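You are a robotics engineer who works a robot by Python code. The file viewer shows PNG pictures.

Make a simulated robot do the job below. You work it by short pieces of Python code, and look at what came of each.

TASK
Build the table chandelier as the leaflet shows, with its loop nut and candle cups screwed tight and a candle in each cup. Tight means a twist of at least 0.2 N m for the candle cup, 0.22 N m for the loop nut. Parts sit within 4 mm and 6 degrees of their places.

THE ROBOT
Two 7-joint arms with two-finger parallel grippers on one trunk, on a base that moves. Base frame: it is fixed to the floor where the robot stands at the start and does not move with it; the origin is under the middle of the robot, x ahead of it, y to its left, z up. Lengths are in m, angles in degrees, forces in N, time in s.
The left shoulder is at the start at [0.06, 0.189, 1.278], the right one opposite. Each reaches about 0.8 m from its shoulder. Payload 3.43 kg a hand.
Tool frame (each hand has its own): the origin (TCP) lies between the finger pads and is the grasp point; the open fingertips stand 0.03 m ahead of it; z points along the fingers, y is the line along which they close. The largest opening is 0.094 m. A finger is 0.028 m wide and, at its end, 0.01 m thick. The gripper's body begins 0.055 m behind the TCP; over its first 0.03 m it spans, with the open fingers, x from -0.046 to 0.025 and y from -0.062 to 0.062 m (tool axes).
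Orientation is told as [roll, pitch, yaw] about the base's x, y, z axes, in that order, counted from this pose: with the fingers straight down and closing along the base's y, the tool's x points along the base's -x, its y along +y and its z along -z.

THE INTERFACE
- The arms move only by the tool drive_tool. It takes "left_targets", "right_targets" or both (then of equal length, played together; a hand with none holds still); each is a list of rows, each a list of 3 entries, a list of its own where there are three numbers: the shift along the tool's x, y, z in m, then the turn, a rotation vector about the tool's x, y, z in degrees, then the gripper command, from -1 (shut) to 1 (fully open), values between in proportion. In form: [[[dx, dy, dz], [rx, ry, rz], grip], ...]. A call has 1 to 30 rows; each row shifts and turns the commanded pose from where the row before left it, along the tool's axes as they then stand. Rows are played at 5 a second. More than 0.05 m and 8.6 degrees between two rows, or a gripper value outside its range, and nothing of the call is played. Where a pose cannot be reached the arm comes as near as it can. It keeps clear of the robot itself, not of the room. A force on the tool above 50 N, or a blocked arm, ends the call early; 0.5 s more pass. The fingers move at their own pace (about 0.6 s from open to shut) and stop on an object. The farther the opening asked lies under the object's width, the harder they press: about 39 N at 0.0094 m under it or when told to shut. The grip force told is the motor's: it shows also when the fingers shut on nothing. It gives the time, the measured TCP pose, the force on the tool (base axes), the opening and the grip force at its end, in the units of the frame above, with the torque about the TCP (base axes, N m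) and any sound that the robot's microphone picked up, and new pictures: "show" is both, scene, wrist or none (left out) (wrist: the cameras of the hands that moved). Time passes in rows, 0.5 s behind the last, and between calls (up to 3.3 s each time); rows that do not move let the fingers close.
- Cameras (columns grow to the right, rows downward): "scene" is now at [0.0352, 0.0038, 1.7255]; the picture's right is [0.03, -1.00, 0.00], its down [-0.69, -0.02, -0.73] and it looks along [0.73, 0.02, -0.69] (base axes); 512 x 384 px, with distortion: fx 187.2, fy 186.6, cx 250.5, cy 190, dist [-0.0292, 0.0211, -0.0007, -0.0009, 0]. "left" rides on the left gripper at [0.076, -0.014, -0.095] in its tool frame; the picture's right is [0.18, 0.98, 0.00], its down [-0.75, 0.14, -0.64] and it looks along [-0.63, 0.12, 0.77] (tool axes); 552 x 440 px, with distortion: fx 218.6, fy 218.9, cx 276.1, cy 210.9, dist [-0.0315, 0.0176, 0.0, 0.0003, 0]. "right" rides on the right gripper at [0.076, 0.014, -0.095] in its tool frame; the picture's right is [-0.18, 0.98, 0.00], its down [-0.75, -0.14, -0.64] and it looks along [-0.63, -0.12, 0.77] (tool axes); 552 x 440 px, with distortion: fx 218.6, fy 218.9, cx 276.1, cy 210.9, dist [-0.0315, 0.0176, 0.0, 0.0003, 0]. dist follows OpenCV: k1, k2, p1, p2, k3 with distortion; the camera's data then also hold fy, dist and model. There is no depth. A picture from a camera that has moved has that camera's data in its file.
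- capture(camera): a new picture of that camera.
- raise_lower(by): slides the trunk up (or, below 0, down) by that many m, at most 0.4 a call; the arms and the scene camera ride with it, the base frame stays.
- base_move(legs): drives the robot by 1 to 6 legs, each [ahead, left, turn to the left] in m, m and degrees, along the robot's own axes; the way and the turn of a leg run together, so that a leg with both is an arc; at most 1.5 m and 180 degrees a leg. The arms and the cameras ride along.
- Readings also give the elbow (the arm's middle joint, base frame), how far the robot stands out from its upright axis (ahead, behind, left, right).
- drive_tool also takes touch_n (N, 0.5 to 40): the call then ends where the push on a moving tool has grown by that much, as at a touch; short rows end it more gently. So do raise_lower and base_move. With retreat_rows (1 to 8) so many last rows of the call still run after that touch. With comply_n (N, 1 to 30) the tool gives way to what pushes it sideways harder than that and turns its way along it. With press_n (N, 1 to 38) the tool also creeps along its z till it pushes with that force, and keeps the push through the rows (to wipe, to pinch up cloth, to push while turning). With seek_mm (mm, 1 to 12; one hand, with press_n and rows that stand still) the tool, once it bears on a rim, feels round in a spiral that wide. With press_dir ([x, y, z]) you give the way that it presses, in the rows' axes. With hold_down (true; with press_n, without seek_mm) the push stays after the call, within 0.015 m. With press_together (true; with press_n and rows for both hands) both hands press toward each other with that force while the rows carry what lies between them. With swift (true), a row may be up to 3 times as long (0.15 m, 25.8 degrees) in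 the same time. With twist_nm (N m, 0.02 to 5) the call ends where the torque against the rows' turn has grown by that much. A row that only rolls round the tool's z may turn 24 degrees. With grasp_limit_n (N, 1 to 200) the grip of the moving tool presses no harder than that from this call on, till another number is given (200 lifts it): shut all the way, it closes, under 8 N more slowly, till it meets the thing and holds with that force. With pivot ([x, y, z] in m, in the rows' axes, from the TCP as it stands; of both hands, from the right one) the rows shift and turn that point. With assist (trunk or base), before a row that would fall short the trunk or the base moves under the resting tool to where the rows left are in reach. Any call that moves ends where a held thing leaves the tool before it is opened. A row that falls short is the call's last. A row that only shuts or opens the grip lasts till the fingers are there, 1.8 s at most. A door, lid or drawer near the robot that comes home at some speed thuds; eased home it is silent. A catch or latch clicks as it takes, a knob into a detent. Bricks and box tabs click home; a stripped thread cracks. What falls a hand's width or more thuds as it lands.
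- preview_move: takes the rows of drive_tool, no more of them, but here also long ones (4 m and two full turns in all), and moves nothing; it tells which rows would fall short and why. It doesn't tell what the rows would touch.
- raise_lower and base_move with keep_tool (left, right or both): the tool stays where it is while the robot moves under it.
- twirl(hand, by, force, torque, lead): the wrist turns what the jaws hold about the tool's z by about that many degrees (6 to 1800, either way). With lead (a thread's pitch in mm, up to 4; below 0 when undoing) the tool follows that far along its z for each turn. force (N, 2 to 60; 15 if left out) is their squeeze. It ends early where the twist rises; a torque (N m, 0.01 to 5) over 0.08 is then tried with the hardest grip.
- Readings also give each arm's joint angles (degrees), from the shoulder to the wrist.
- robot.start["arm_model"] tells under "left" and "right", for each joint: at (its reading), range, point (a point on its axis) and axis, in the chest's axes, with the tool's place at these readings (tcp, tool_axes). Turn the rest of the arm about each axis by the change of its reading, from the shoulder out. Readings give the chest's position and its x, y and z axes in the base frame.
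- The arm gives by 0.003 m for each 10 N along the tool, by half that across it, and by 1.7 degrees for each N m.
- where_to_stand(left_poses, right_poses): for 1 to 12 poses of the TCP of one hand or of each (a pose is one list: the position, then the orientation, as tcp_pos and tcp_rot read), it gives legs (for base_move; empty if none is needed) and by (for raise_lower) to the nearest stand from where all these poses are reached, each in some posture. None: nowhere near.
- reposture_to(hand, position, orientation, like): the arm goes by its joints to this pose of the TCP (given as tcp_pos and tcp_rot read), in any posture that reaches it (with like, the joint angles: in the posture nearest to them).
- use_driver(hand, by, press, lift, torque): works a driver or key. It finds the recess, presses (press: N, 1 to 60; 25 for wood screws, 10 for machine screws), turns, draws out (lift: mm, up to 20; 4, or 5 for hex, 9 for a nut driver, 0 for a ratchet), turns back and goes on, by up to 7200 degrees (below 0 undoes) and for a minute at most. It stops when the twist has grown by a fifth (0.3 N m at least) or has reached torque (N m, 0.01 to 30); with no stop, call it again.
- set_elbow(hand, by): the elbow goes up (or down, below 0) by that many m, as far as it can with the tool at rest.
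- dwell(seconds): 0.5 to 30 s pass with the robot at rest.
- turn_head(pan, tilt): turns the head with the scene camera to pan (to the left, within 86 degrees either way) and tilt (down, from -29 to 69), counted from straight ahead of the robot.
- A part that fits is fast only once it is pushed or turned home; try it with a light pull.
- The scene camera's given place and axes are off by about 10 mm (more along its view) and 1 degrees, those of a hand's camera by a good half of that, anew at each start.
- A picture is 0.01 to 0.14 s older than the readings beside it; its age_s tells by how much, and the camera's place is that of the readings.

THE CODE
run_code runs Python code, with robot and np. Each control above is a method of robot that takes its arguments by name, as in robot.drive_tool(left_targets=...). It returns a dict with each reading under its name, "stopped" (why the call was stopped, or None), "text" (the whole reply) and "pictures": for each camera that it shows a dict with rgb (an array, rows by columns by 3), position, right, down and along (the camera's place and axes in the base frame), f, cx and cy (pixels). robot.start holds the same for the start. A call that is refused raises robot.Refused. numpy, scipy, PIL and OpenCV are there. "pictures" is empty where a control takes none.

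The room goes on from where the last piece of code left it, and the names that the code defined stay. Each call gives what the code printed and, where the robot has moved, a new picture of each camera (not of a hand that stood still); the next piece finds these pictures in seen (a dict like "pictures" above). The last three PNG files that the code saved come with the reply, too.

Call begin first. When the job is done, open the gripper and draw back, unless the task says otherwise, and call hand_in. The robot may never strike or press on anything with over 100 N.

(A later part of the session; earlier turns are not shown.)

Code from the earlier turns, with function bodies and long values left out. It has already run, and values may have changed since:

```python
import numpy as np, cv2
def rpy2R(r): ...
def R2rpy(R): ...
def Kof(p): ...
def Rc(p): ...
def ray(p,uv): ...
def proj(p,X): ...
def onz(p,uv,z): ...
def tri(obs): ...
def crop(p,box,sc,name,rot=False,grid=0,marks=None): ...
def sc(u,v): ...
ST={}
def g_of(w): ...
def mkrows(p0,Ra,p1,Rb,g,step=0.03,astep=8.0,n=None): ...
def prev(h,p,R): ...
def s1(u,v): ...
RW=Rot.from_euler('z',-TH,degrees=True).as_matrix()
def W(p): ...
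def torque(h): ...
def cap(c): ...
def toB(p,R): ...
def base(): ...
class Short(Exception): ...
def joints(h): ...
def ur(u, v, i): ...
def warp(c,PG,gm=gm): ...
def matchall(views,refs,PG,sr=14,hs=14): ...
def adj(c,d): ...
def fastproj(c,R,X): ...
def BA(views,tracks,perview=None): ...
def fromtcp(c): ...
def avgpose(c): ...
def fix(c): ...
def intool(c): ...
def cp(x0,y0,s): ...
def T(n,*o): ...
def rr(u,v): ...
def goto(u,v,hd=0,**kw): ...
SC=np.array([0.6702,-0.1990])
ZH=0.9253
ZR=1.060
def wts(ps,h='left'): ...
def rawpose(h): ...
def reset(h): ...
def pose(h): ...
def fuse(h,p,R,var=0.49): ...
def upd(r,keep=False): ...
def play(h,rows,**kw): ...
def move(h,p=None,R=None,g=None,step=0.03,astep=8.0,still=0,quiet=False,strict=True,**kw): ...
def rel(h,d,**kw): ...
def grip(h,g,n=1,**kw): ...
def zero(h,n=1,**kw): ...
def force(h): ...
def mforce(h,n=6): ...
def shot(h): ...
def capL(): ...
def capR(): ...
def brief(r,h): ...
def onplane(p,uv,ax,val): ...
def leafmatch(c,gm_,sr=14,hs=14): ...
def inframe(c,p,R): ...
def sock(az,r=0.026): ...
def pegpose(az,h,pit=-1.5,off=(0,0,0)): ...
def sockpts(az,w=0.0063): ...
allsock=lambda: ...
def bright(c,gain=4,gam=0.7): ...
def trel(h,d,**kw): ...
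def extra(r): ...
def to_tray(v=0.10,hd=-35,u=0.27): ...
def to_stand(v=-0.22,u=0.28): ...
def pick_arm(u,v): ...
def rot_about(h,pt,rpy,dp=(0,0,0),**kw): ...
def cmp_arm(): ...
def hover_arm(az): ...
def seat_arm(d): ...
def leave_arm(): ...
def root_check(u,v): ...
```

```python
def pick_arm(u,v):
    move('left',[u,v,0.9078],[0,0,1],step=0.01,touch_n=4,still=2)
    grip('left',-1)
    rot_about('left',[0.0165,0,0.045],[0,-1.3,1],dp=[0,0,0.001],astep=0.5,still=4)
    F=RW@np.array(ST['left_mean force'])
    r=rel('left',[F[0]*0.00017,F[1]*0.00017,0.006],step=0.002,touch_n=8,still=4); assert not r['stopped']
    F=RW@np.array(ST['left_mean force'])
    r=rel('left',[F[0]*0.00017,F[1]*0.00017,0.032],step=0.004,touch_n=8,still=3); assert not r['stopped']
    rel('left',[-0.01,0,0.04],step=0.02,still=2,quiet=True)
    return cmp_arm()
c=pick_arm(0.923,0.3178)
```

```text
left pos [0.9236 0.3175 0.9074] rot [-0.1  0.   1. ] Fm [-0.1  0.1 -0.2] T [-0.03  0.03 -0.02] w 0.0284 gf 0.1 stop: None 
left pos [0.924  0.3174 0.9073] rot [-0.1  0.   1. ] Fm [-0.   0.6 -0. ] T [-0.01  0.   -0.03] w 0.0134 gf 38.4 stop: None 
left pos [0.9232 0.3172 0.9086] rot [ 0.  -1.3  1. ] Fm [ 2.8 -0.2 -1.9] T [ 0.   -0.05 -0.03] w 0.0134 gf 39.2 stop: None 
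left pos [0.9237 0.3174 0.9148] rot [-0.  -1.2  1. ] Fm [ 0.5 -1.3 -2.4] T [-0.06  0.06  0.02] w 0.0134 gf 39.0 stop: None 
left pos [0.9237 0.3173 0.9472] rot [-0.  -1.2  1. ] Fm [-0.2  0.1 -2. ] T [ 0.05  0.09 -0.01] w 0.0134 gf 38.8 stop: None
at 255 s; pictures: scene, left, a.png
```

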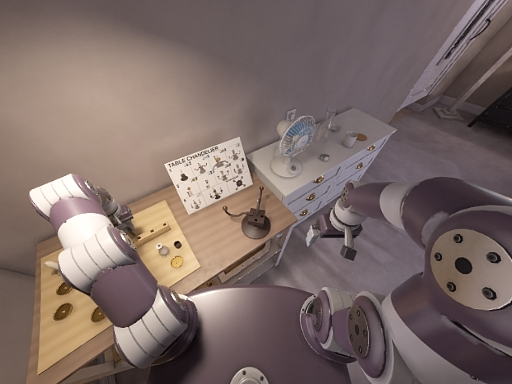

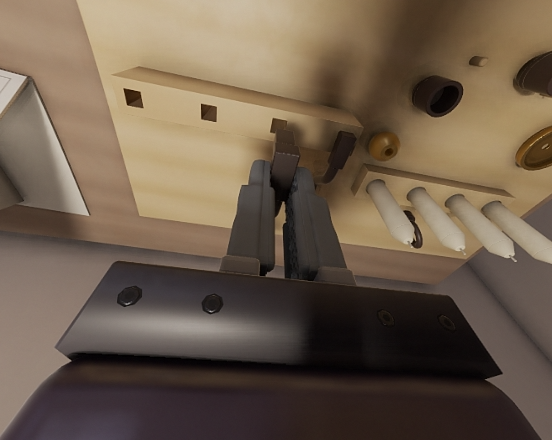

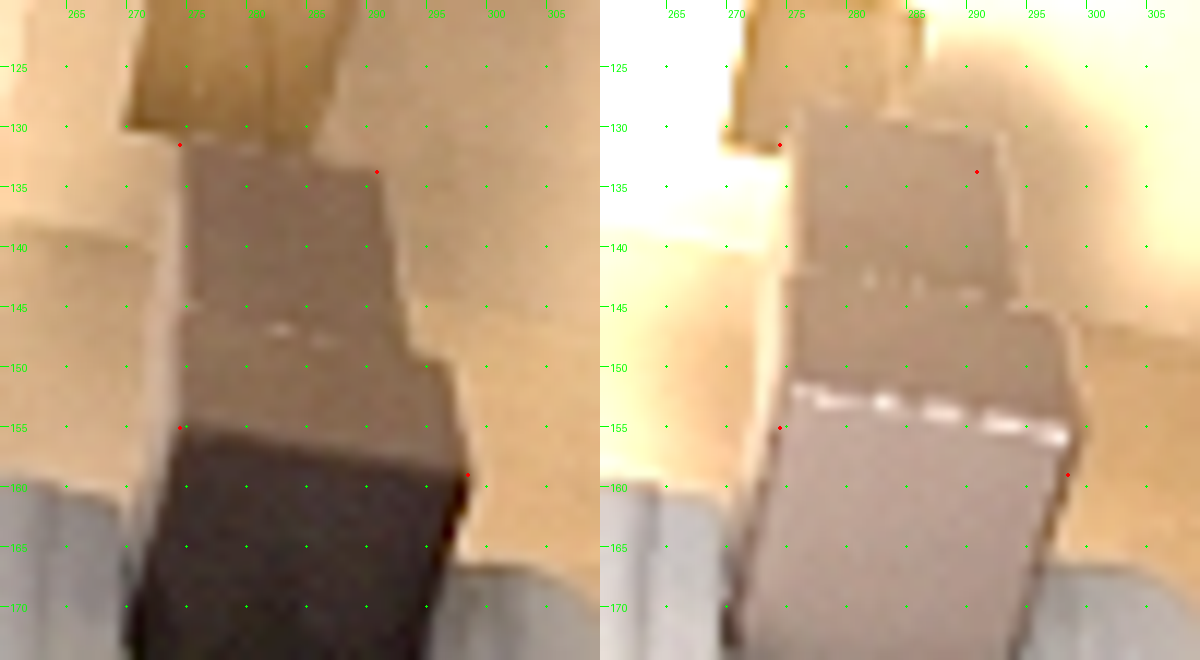

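```python
PEG=np.array([0.0192,-0.0003,0.058])
r=move('left',[0.89,0.31,1.03],[0,0,1],step=0.02,quiet=True)
r=move('left',[0.76,0.20,1.16],[0,0,-30],quiet=True)
to_stand()
r=move('right',[0.50,-0.55,1.22],[0,0,0],quiet=True)
r=move('left',[0.66,-0.10,1.17],[0,0,-60],quiet=True)
c=hover_arm(-135)
```

```text
base (array([0.27 , 0.109]), 0.5) None {} F [ 0.6  0.3 -2. ] [ 0.4 -0.   0.2]
base (array([ 0.277, -0.209]), 0.0) None {} F [-0.6  0.1 -3. ] [-0.3 -0.1 -0.4]
[-34.1, 14.0, 17.0, 104.6, 2.5, 44.4, -102.4] elbow [ 0.463 -0.101  1.54 ] chest z 1.2669
left pos [ 0.6397 -0.2299  0.9859] rot [  -0.    -1.5 -135. ] Fm [ 0.3  0.2 -2.1] T [ 0.1  -0.06  0.01] w 0.0134 gf 38.8 stop: None
at 278 s; pictures: scene, right, left, a.png
```

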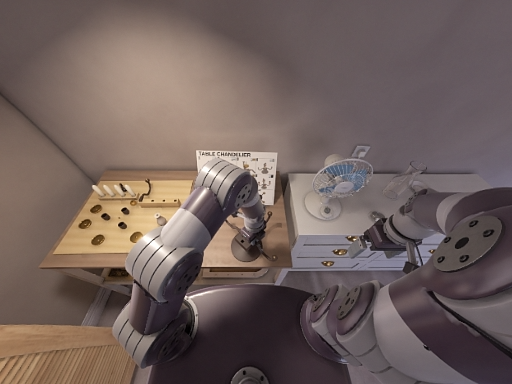

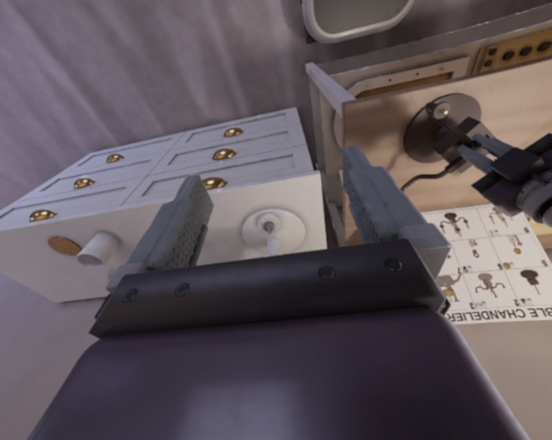

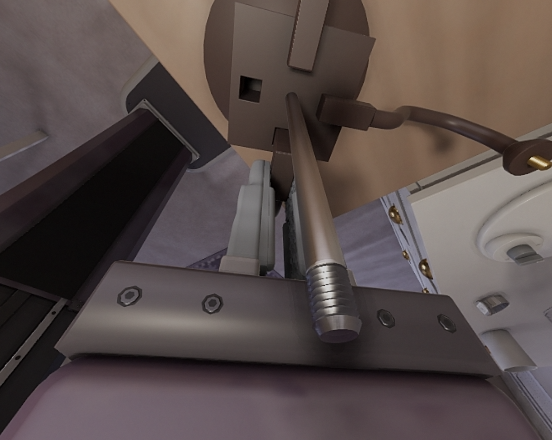

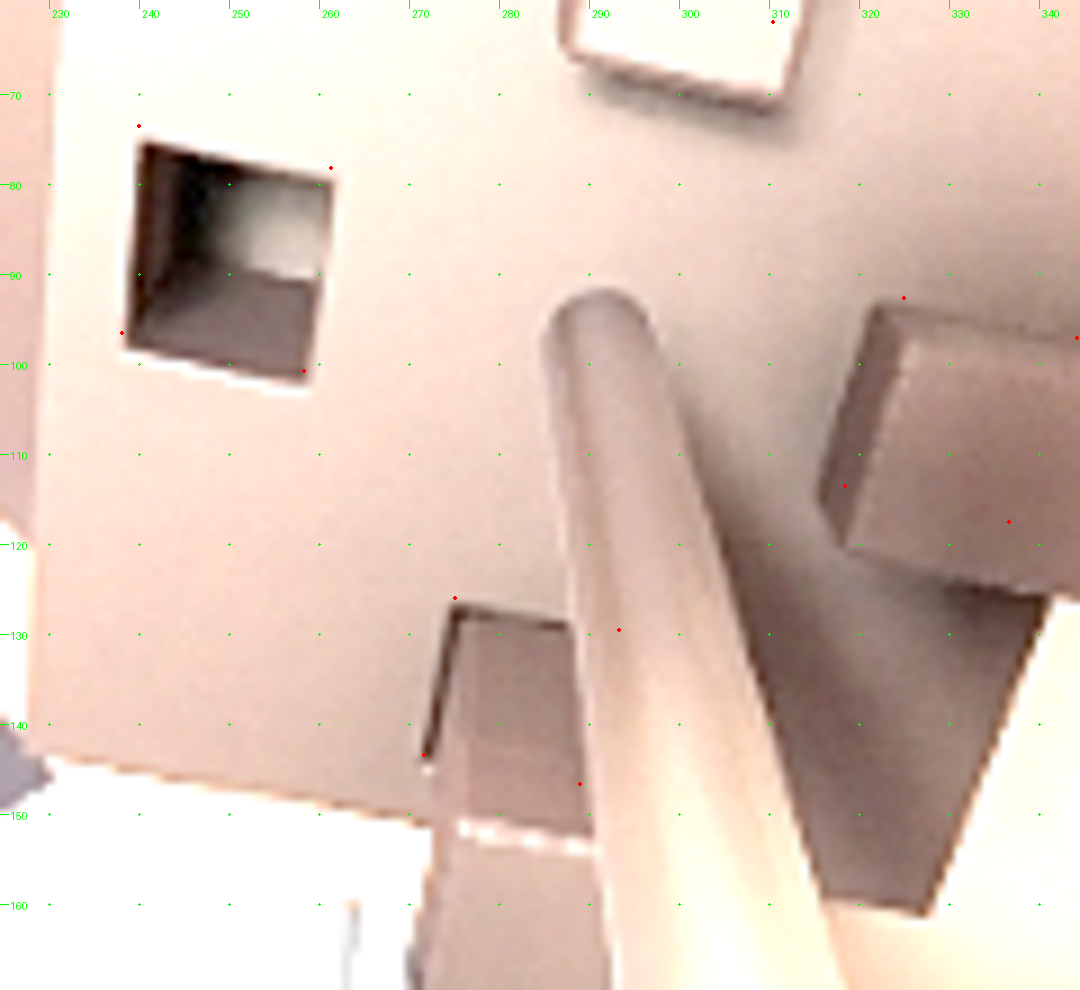

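```python
z=seat_arm([-0.0005,0.0,0])
```

```text
left pos [ 0.6397 -0.2299  0.9861] rot [  -0.    -1.5 -135. ] Fm [-0.  -0.3 -1.4] T [ 0.06 -0.05  0.01] w 0.0134 gf 39.1 stop: None 
left pos [ 0.6428 -0.2281  0.9562] rot [   0.3   -2.3 -134.8] Fm [0.4 1.1 1.4] T [-0.09 -0.02 -0.02] w 0.0134 gf 38.7 stop: stopped in row 3 (left hand): it sank and bears again, or is held from two sides; the commanded pose is now the measured one {'the left tool went since the first touch': [0.0001, 0.0013, 0.0001]}
at 288 s; pictures: scene, left, a.png
```

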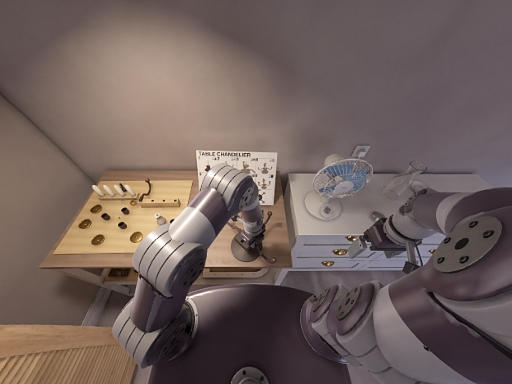

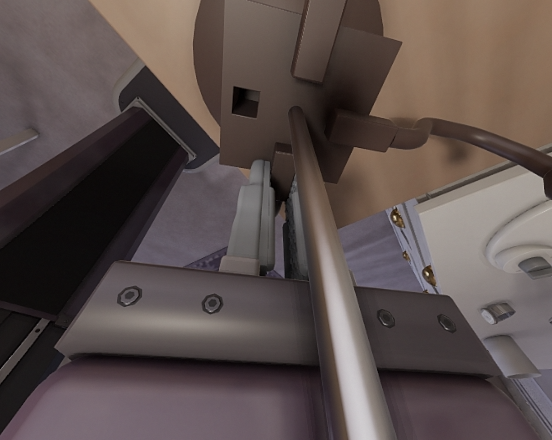

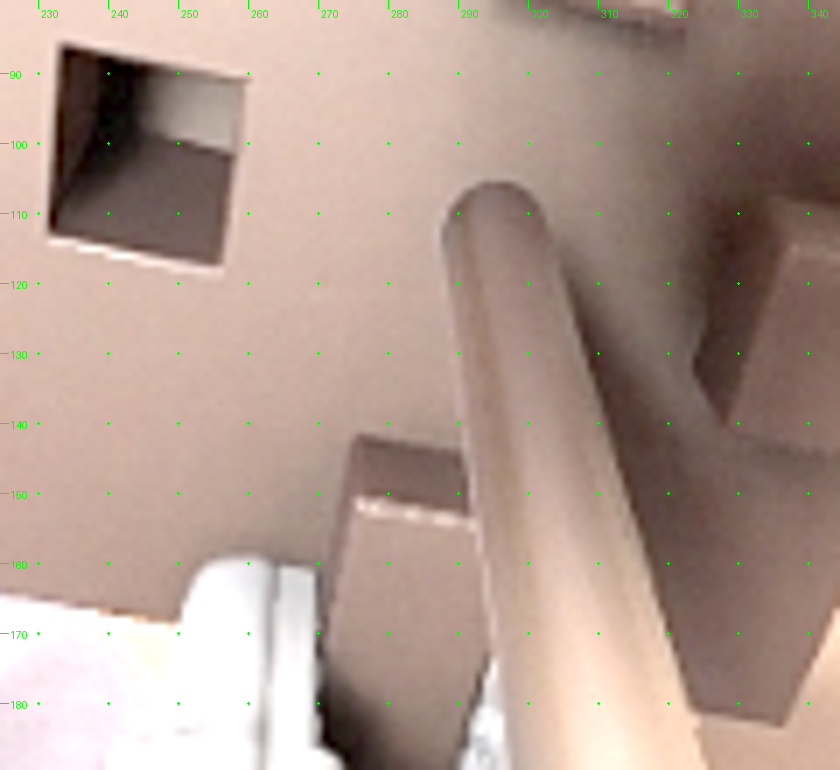

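```python
grip('left',g_of(0.026))
r=rel('left',[0,0,0.03],step=0.01,touch_n=4,quiet=True); assert not r['stopped']
r=rel('left',[0,0,0.15],step=0.025,quiet=True)
r=move('left',[0.68,-0.17,1.14],[0,0,-30],g=1,still=2); c=capL()
hubpts=lambda: [np.array([*(SC+0.0525*np.array([np.cos(t),np.sin(t)])),ZH]) for t in np.radians([0,90,180,270])]
crop(bright(c,1.7),(190,30,330,160),7,'b.png',grid=10,marks=proj(c,allsock()+hubpts()+[[*SC,ZR]]))
move('left',[0.66,0.10,1.15],[0,0,15],quiet=True)
to_tray(0.14)
r=move('left',[0.90,0.379,1.03],[0,0,1],g=g_of(0.028),quiet=True)
r=move('left',[0.922,0.3793,0.945],[0,0,1],step=0.02,still=2); joints('left')
c=root_check(0.922,0.3793)
```

```text
left pos [ 0.642  -0.2286  0.956 ] rot [   0.3   -2.3 -134.8] Fm [-0.5 -1.3 -0.4] T [0.02 0.01 0.03] w 0.0263 gf 0.1 stop: None 
left pos [ 0.6804 -0.168   1.1402] rot [ -0.1   0.  -30. ] Fm [-0.3 -0.  -0.1] T [-0.01  0.02 -0.01] w 0.0943 gf 0.1 stop: None 
base (array([0.27 , 0.145]), -0.2) None {} F [-0.1 -0.5  0.9] [0.1 0.3 0. ]
base (array([0.268, 0.139]), -35.9) None {} F [-0.8  0.4  0. ] [-0.1 -0.9  0.4]
left pos [0.9223 0.38   0.9454] rot [-0.2 -0.1  1.1] Fm [ 0.3 -0.  -0.2] T [-0.01 -0.01  0.03] w 0.0282 gf 0.1 stop: None 
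[49.5, 63.3, 15.7, 60.4, 0.4, 40.5, -13.0] elbow [0.722 0.331 1.334] chest z 1.2661
at 308 s; pictures: scene, right, left, b.png, a.png
```

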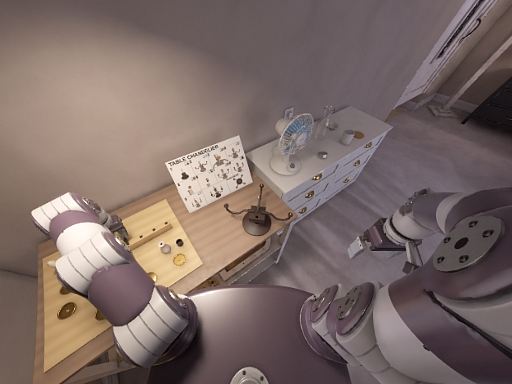

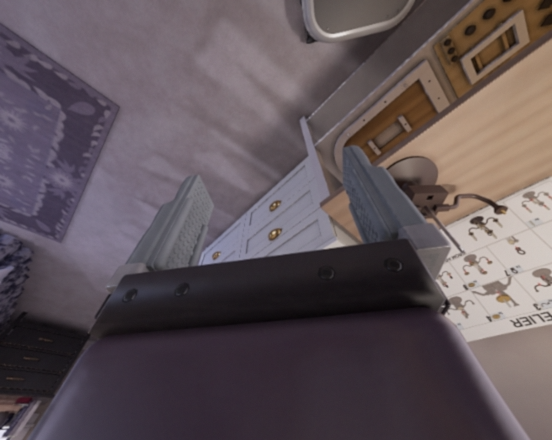

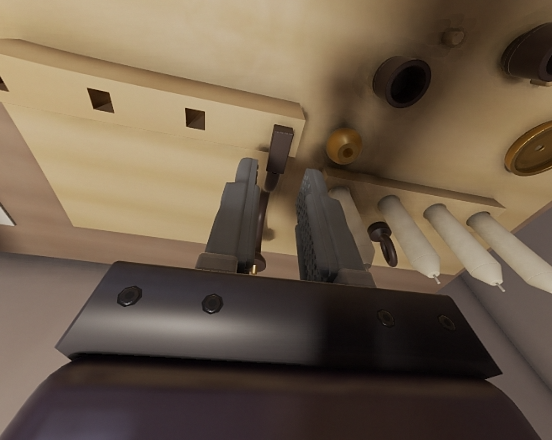

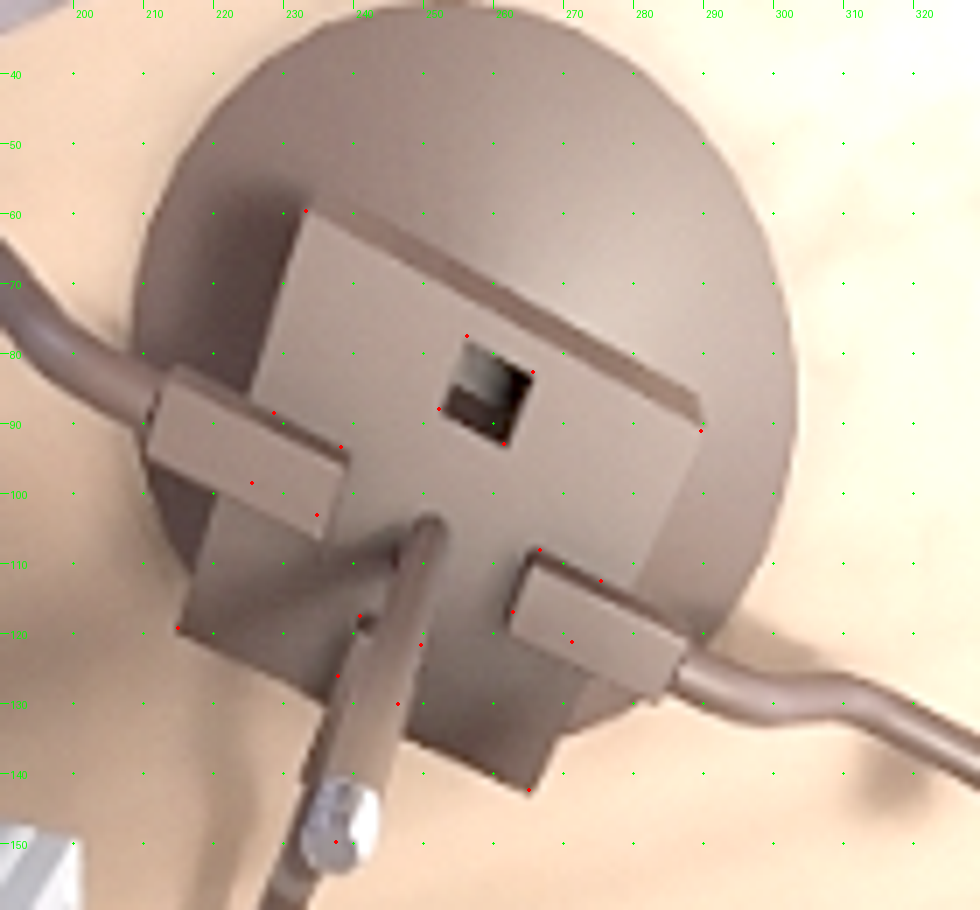

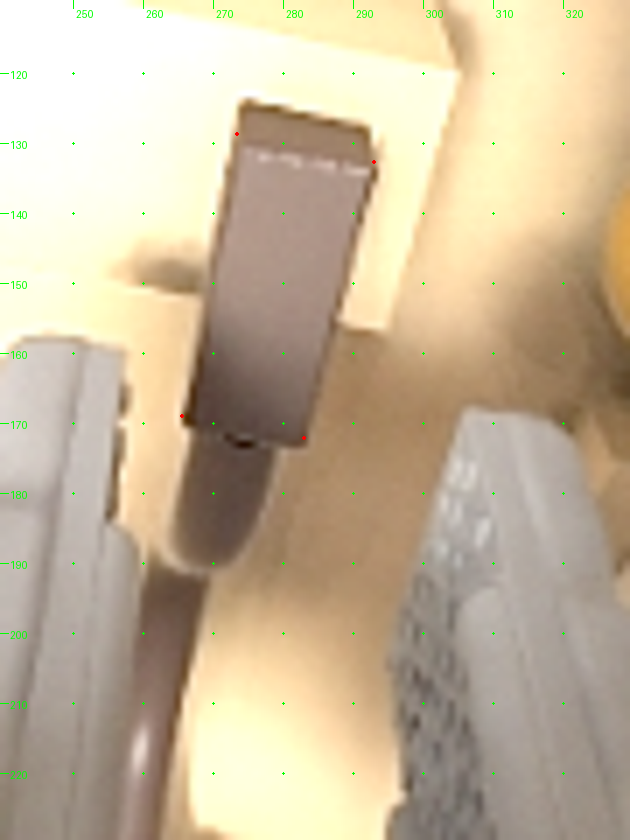

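```python
c=pick_arm(0.9225,0.3794)
```

```text
left pos [0.9225 0.379  0.9079] rot [-0.1 -0.   1.1] Fm [ 0.5 -0.5 -0.2] T [ 0.01 -0.01  0.02] w 0.0282 gf 0.1 stop: None 
left pos [0.9224 0.3789 0.9078] rot [-0.1 -0.   1.1] Fm [0.1 1.2 0.8] T [ 0.02 -0.01 -0.02] w 0.0133 gf 39.2 stop: None 
left pos [0.9214 0.3787 0.9089] rot [ 0.1 -1.2  1. ] Fm [-0.5  3.5 -0. ] T [ 0.12  0.12 -0.05] w 0.0133 gf 39.1 stop: None 
left pos [0.9212 0.3789 0.9146] rot [ 0.2 -1.3  1. ] Fm [ 1.3  4.5 -3.7] T [ 0.14  0.01 -0.09] w 0.0133 gf 39.0 stop: None 
left pos [0.9216 0.3797 0.9465] rot [ 0.2 -1.2  1.1] Fm [-0.   0.  -1.8] T [-0.03  0.12 -0.02] w 0.0133 gf 38.7 stop: None
at 318 s; pictures: scene, left, a.png
```

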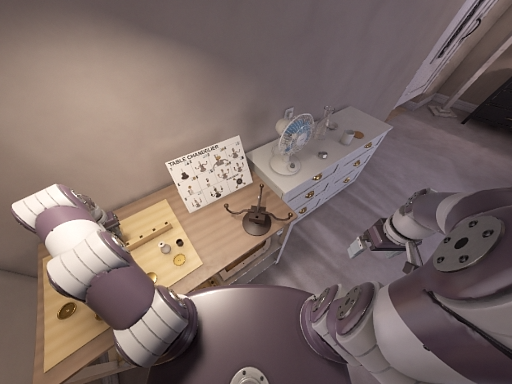

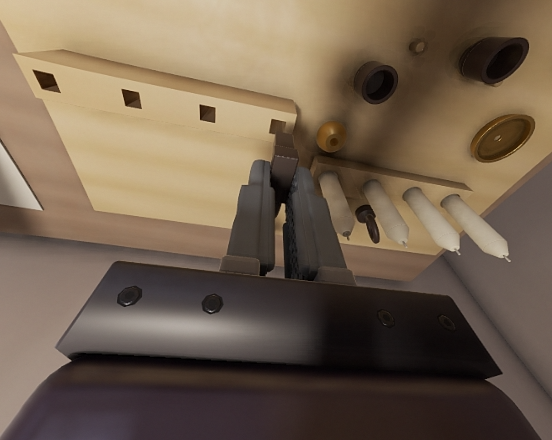

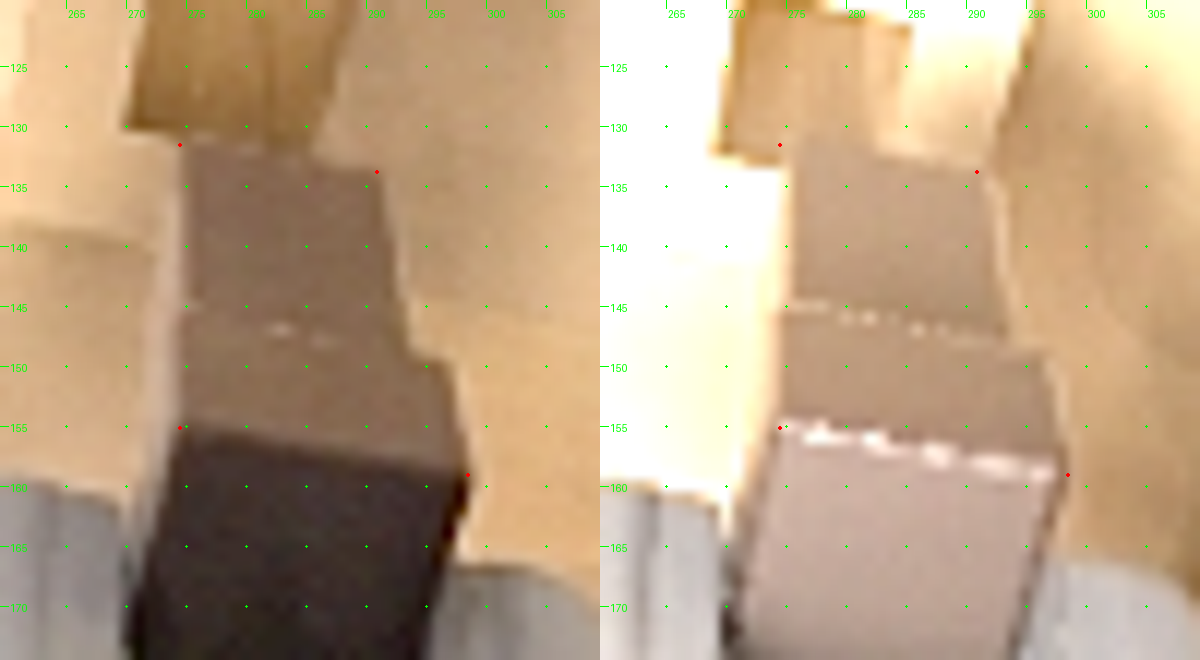

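```python
PEG=np.array([0.0174,-0.0002,0.058])
r=move('left',[0.89,0.37,1.04],[0,0,1],step=0.02,quiet=True)
r=move('left',[0.76,0.22,1.16],[0,0,-20],quiet=True)
to_stand(-0.25,0.275)
r=move('left',[0.66,-0.05,1.17],[0,0,70],quiet=True)
c=hover_arm(135)
```

```text
base (array([0.266, 0.133]), 0.3) None {} F [ 0.4  0.6 -1.5] [-0.1  0.1  0. ]
base (array([ 0.278, -0.254]), 0.0) None {} F [-0.2 -0.  -2.2] [-0.9  0.1  0.5]
[-19.7, 4.4, 23.8, 110.6, -1.0, 42.4, 155.4] elbow [ 0.447 -0.102  1.549] chest z 1.2661
left pos [ 0.6405 -0.1694  0.9856] rot [  0.   -1.5 135. ] Fm [-0.1 -0.1 -2. ] T [-0.09 -0.1   0.04] w 0.0133 gf 39.2 stop: None
at 338 s; pictures: scene, right, left, a.png
```

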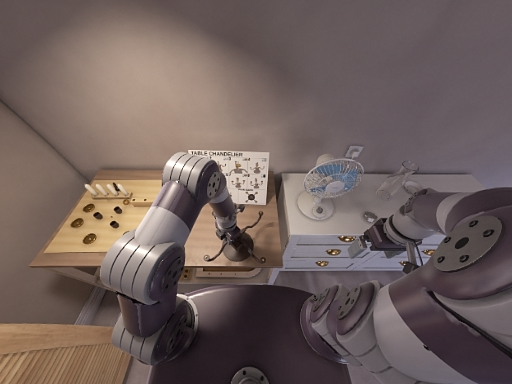

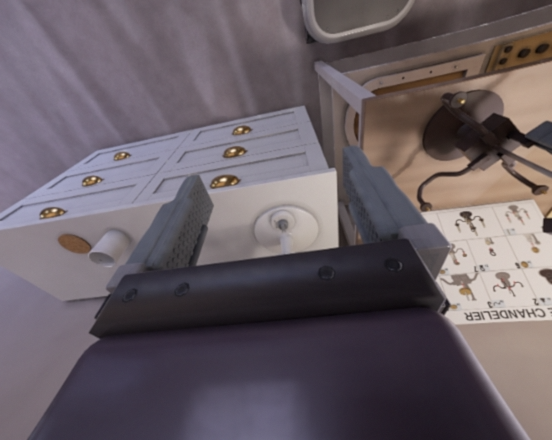

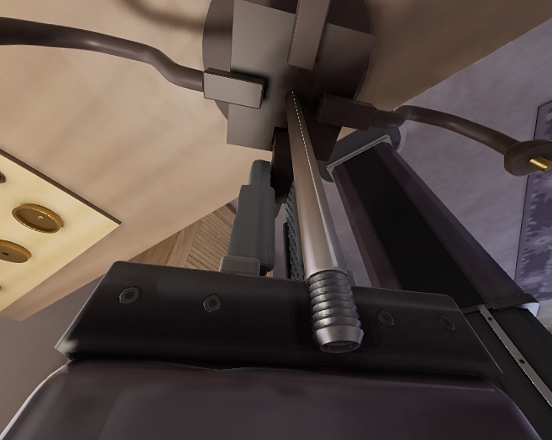

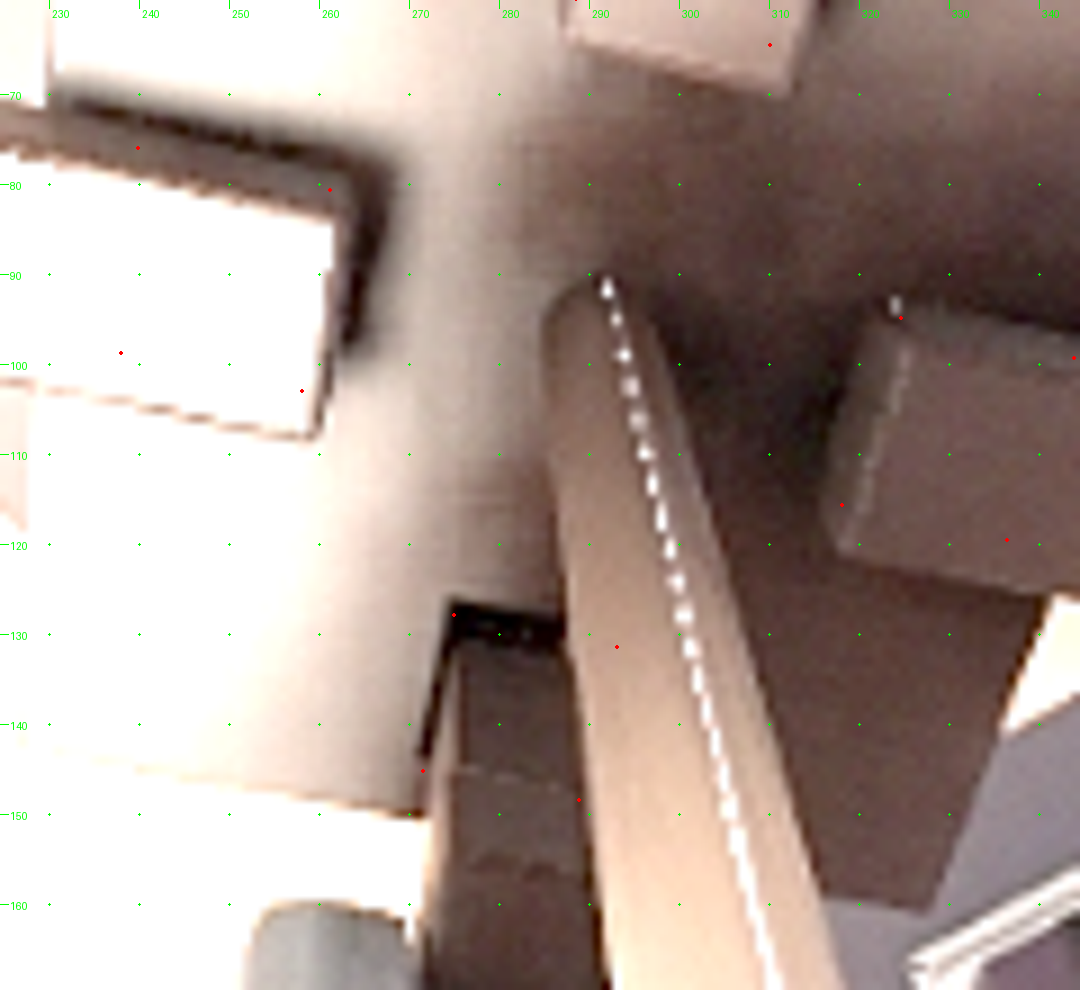

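```python
z=seat_arm([0.0014,-0.0004,0])
```

```text
left pos [ 0.6417 -0.1702  0.9855] rot [  0.   -1.6 135. ] Fm [ 0.   0.1 -2.4] T [-0.07 -0.12  0.02] w 0.0133 gf 39.2 stop: None 
left pos [ 0.6421 -0.1715  0.957 ] rot [ -0.4  -1.8 135.1] Fm [ 2.  -1.3  0.8] T [-0.01 -0.08  0.03] w 0.0133 gf 39.0 stop: stopped in row 3 (left hand): it sank and bears again, or is held from two sides; the commanded pose is now the measured one {'the left tool went since the first touch': [0.0002, -0.0006, 0.0]}
at 350 s; pictures: scene, left, a.png
```

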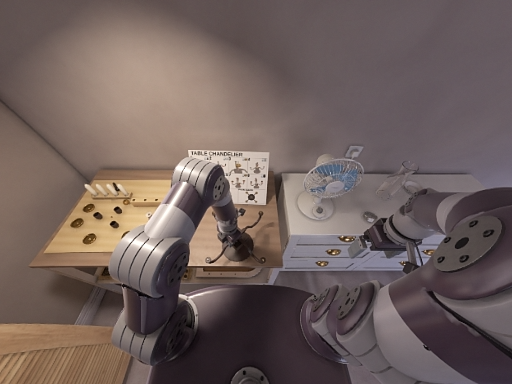

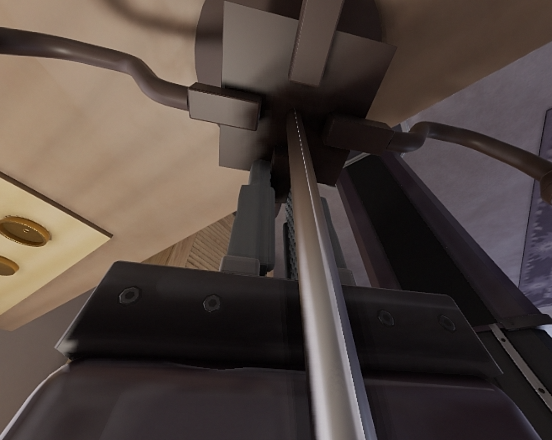

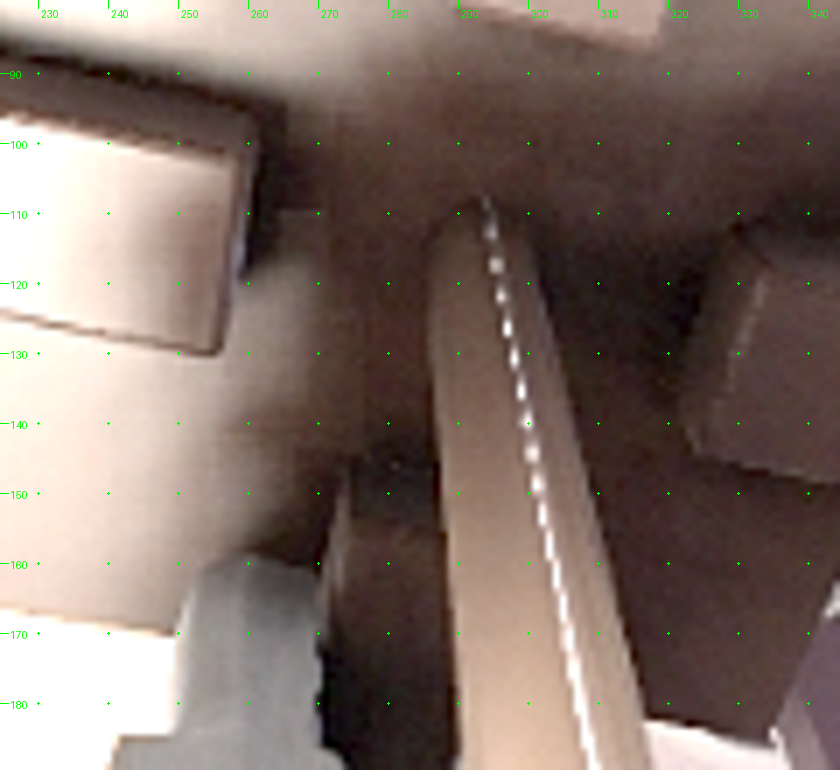

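```python
grip('left',g_of(0.026))
r=rel('left',[0,0,0.03],step=0.01,touch_n=4,quiet=True); assert not r['stopped']
r=rel('left',[0,0,0.15],step=0.025,quiet=True)
r=move('left',[0.64,-0.16,1.16],[0,0,60],g=1,quiet=True)
r=move('left',[0.60,-0.20,1.17],[0,0,0],still=2); U1=capL(); crop(U1,(100,0,460,280),3.5,'a.png',grid=20)
r=move('left',[0.66,-0.04,1.12],[0,-10,-80],still=2); U2=capL(); crop(U2,(70,0,430,280),3.5,'b.png',grid=20)
```

```text
left pos [ 0.642  -0.1717  0.9572] rot [ -0.4  -1.8 135.1] Fm [ 0.   0.2 -0. ] T [0.01 0.01 0.03] w 0.0262 gf 0.2 stop: None 
left pos [ 0.5991 -0.2005  1.1706] rot [ 0.1  0.1 -0.1] Fm [-0.2 -0.1  0.1] T [-0.02  0.01  0.01] w 0.0941 gf 0.0 stop: None 
left pos [ 0.6614 -0.0407  1.1197] rot [  0.1 -10.2 -79.8] Fm [ 0.1  0.2 -0.1] T [ 0.01  0.02 -0.01] w 0.0941 gf 0.1 stop: None
at 363 s; pictures: scene, left, a.png, b.png
```

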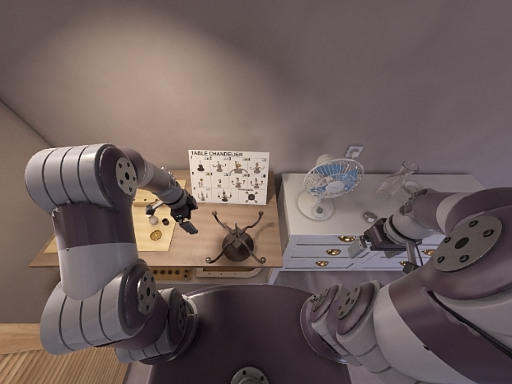

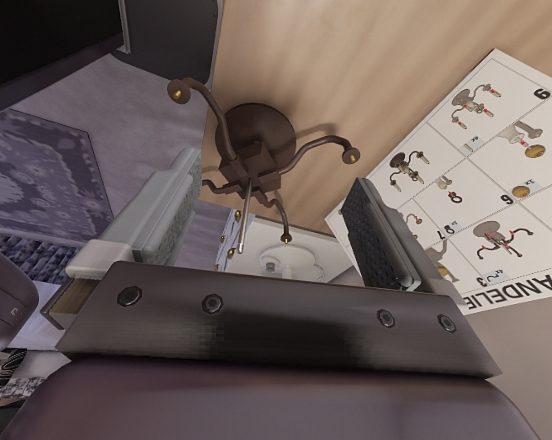

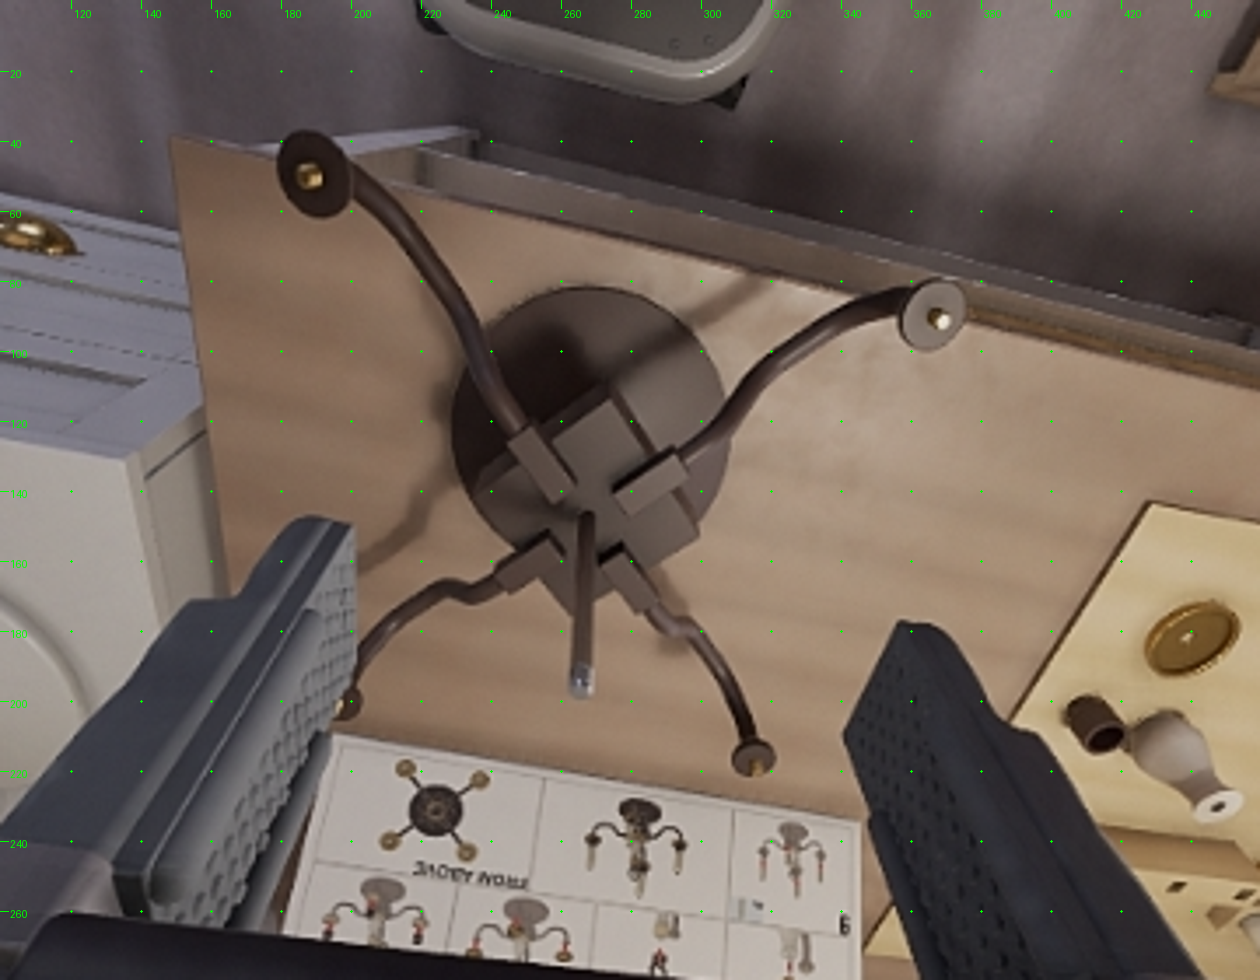

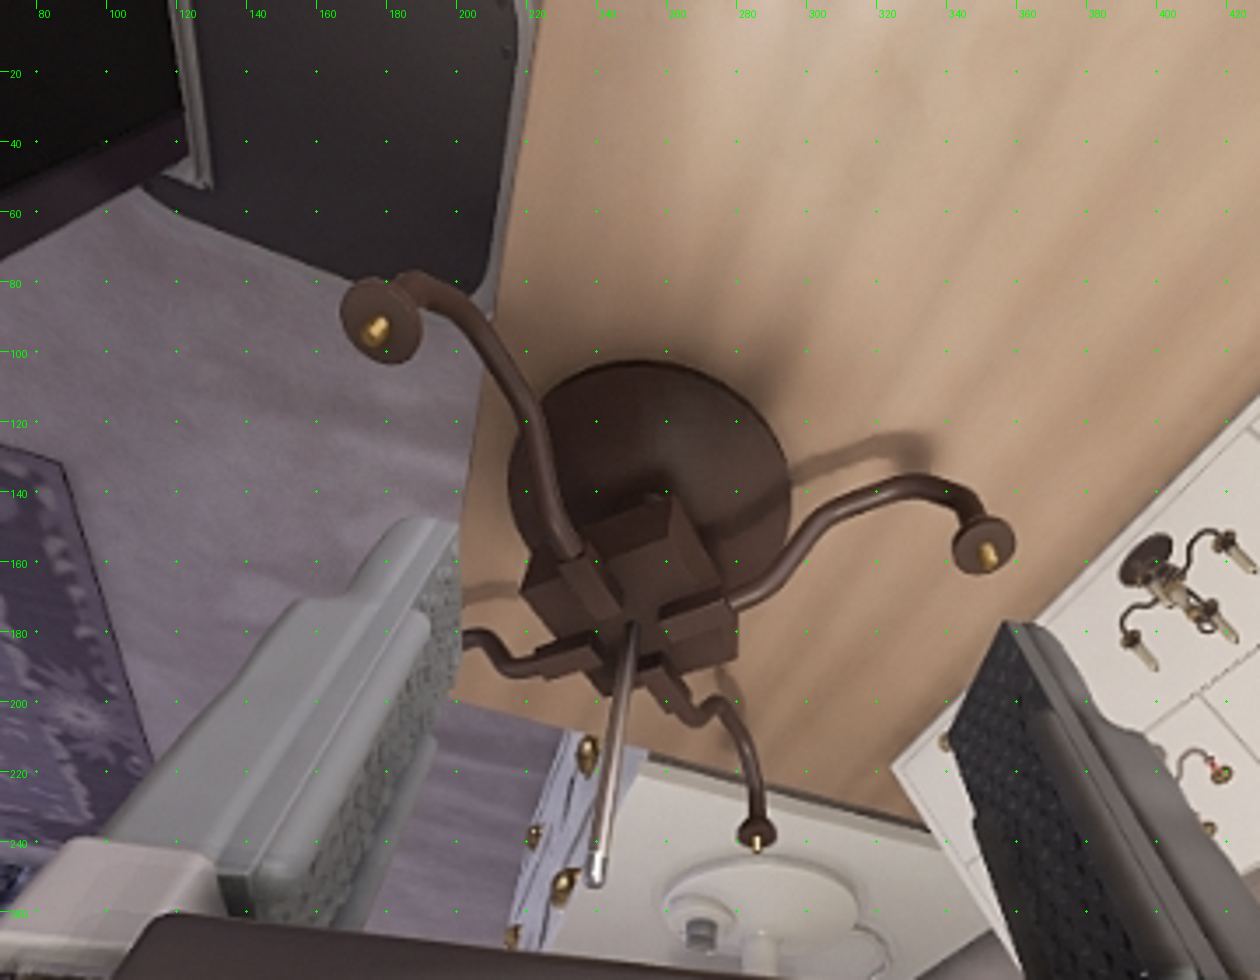

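```python
a=cp(100,0,3.5);b=cp(70,0,3.5)
for n_,p,q in[('seat135',(933,314),(381,320)),('stud135',(941,320),(373,334)),('seat45',(753,756),(983,545)),('stud45',(757,770),(990,563)),('seat-45',(340,702),(757,833)),('rod',(582,689),(594,881))]:
    X=T(n_,(U1,a(*p)),(U2,b(*q))); print('   r',np.hypot(*(X[:2]-SC)).round(4),np.degrees(np.arctan2(*(X[:2]-SC)[::-1])).round(1))
move('left',[0.66,0.10,1.15],[0,0,15],quiet=True)
to_tray(0.08)
r=move('left',[0.72,0.355,1.00],[0,0,30],quiet=True)
r=move('left',[0.712,0.355,0.93],[0,0,90],still=2); joints('left')
V1=capL(); crop(V1,(200,40,360,180),7,'a.png',grid=10)
r=move('left',[0.712,0.30,0.97],[0,-30,90],still=2); joints('left')
V2=capL(); crop(V2,(200,0,360,180),7,'b.png',grid=10)
```

```text
seat135 [ 0.559  -0.0882  0.9454] [[-0.2, 0.2], [-0.3, -0.2]]
   r 0.157 135.1
stud135 [ 0.5594 -0.0884  0.9548] [[-0.3, 0.4], [-0.4, -0.3]]
   r 0.1566 135.0
seat45 [ 0.7804 -0.0876  0.9449] [[-0.1, 0.4], [-0.4, -0.4]]
   r 0.1567 45.3
stud45 [ 0.7804 -0.0872  0.9564] [[-0.1, 0.5], [-0.5, -0.5]]
   r 0.157 45.4
seat-45 [ 0.7815 -0.3075  0.9462] [[0.1, -0.4], [0.2, 0.3]]
   r 0.1555 -44.3
rod [ 0.6701 -0.1981  1.0592] [[-0.1, 0.4], [-0.2, -0.3]]
   r 0.0009 93.9
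base (array([0.268, 0.081]), -0.1) None {} F [-0.2  0.3  0.2] [-0.1  0.1  0.4]
base (array([0.268, 0.081]), -35.2) None {} F [-0.   0.3  0.6] [ 0.7 -0.5  0.7]
left pos [0.7109 0.3537 0.9295] rot [ 0.1  0.1 90. ] Fm [ 0.1  0.4 -0.2] T [0.02 0.02 0.01] w 0.0941 gf 0.1 stop: None 
[63.3, 35.2, 42.3, 94.9, 0.5, 7.7, 61.4] elbow [0.651 0.319 1.396] chest z 1.2667
left pos [0.7114 0.3002 0.9697] rot [ -0.1 -30.   90. ] Fm [-0.5 -0.3  0.4] T [0.01 0.01 0.03] w 0.0941 gf 0.1 stop: None 
[34.5, 2.7, 86.8, 72.1, -61.1, 34.8, 146.8] elbow [0.595 0.195 1.395] chest z 1.2679
at 377 s; pictures: scene, right, left, a.png, b.png
```

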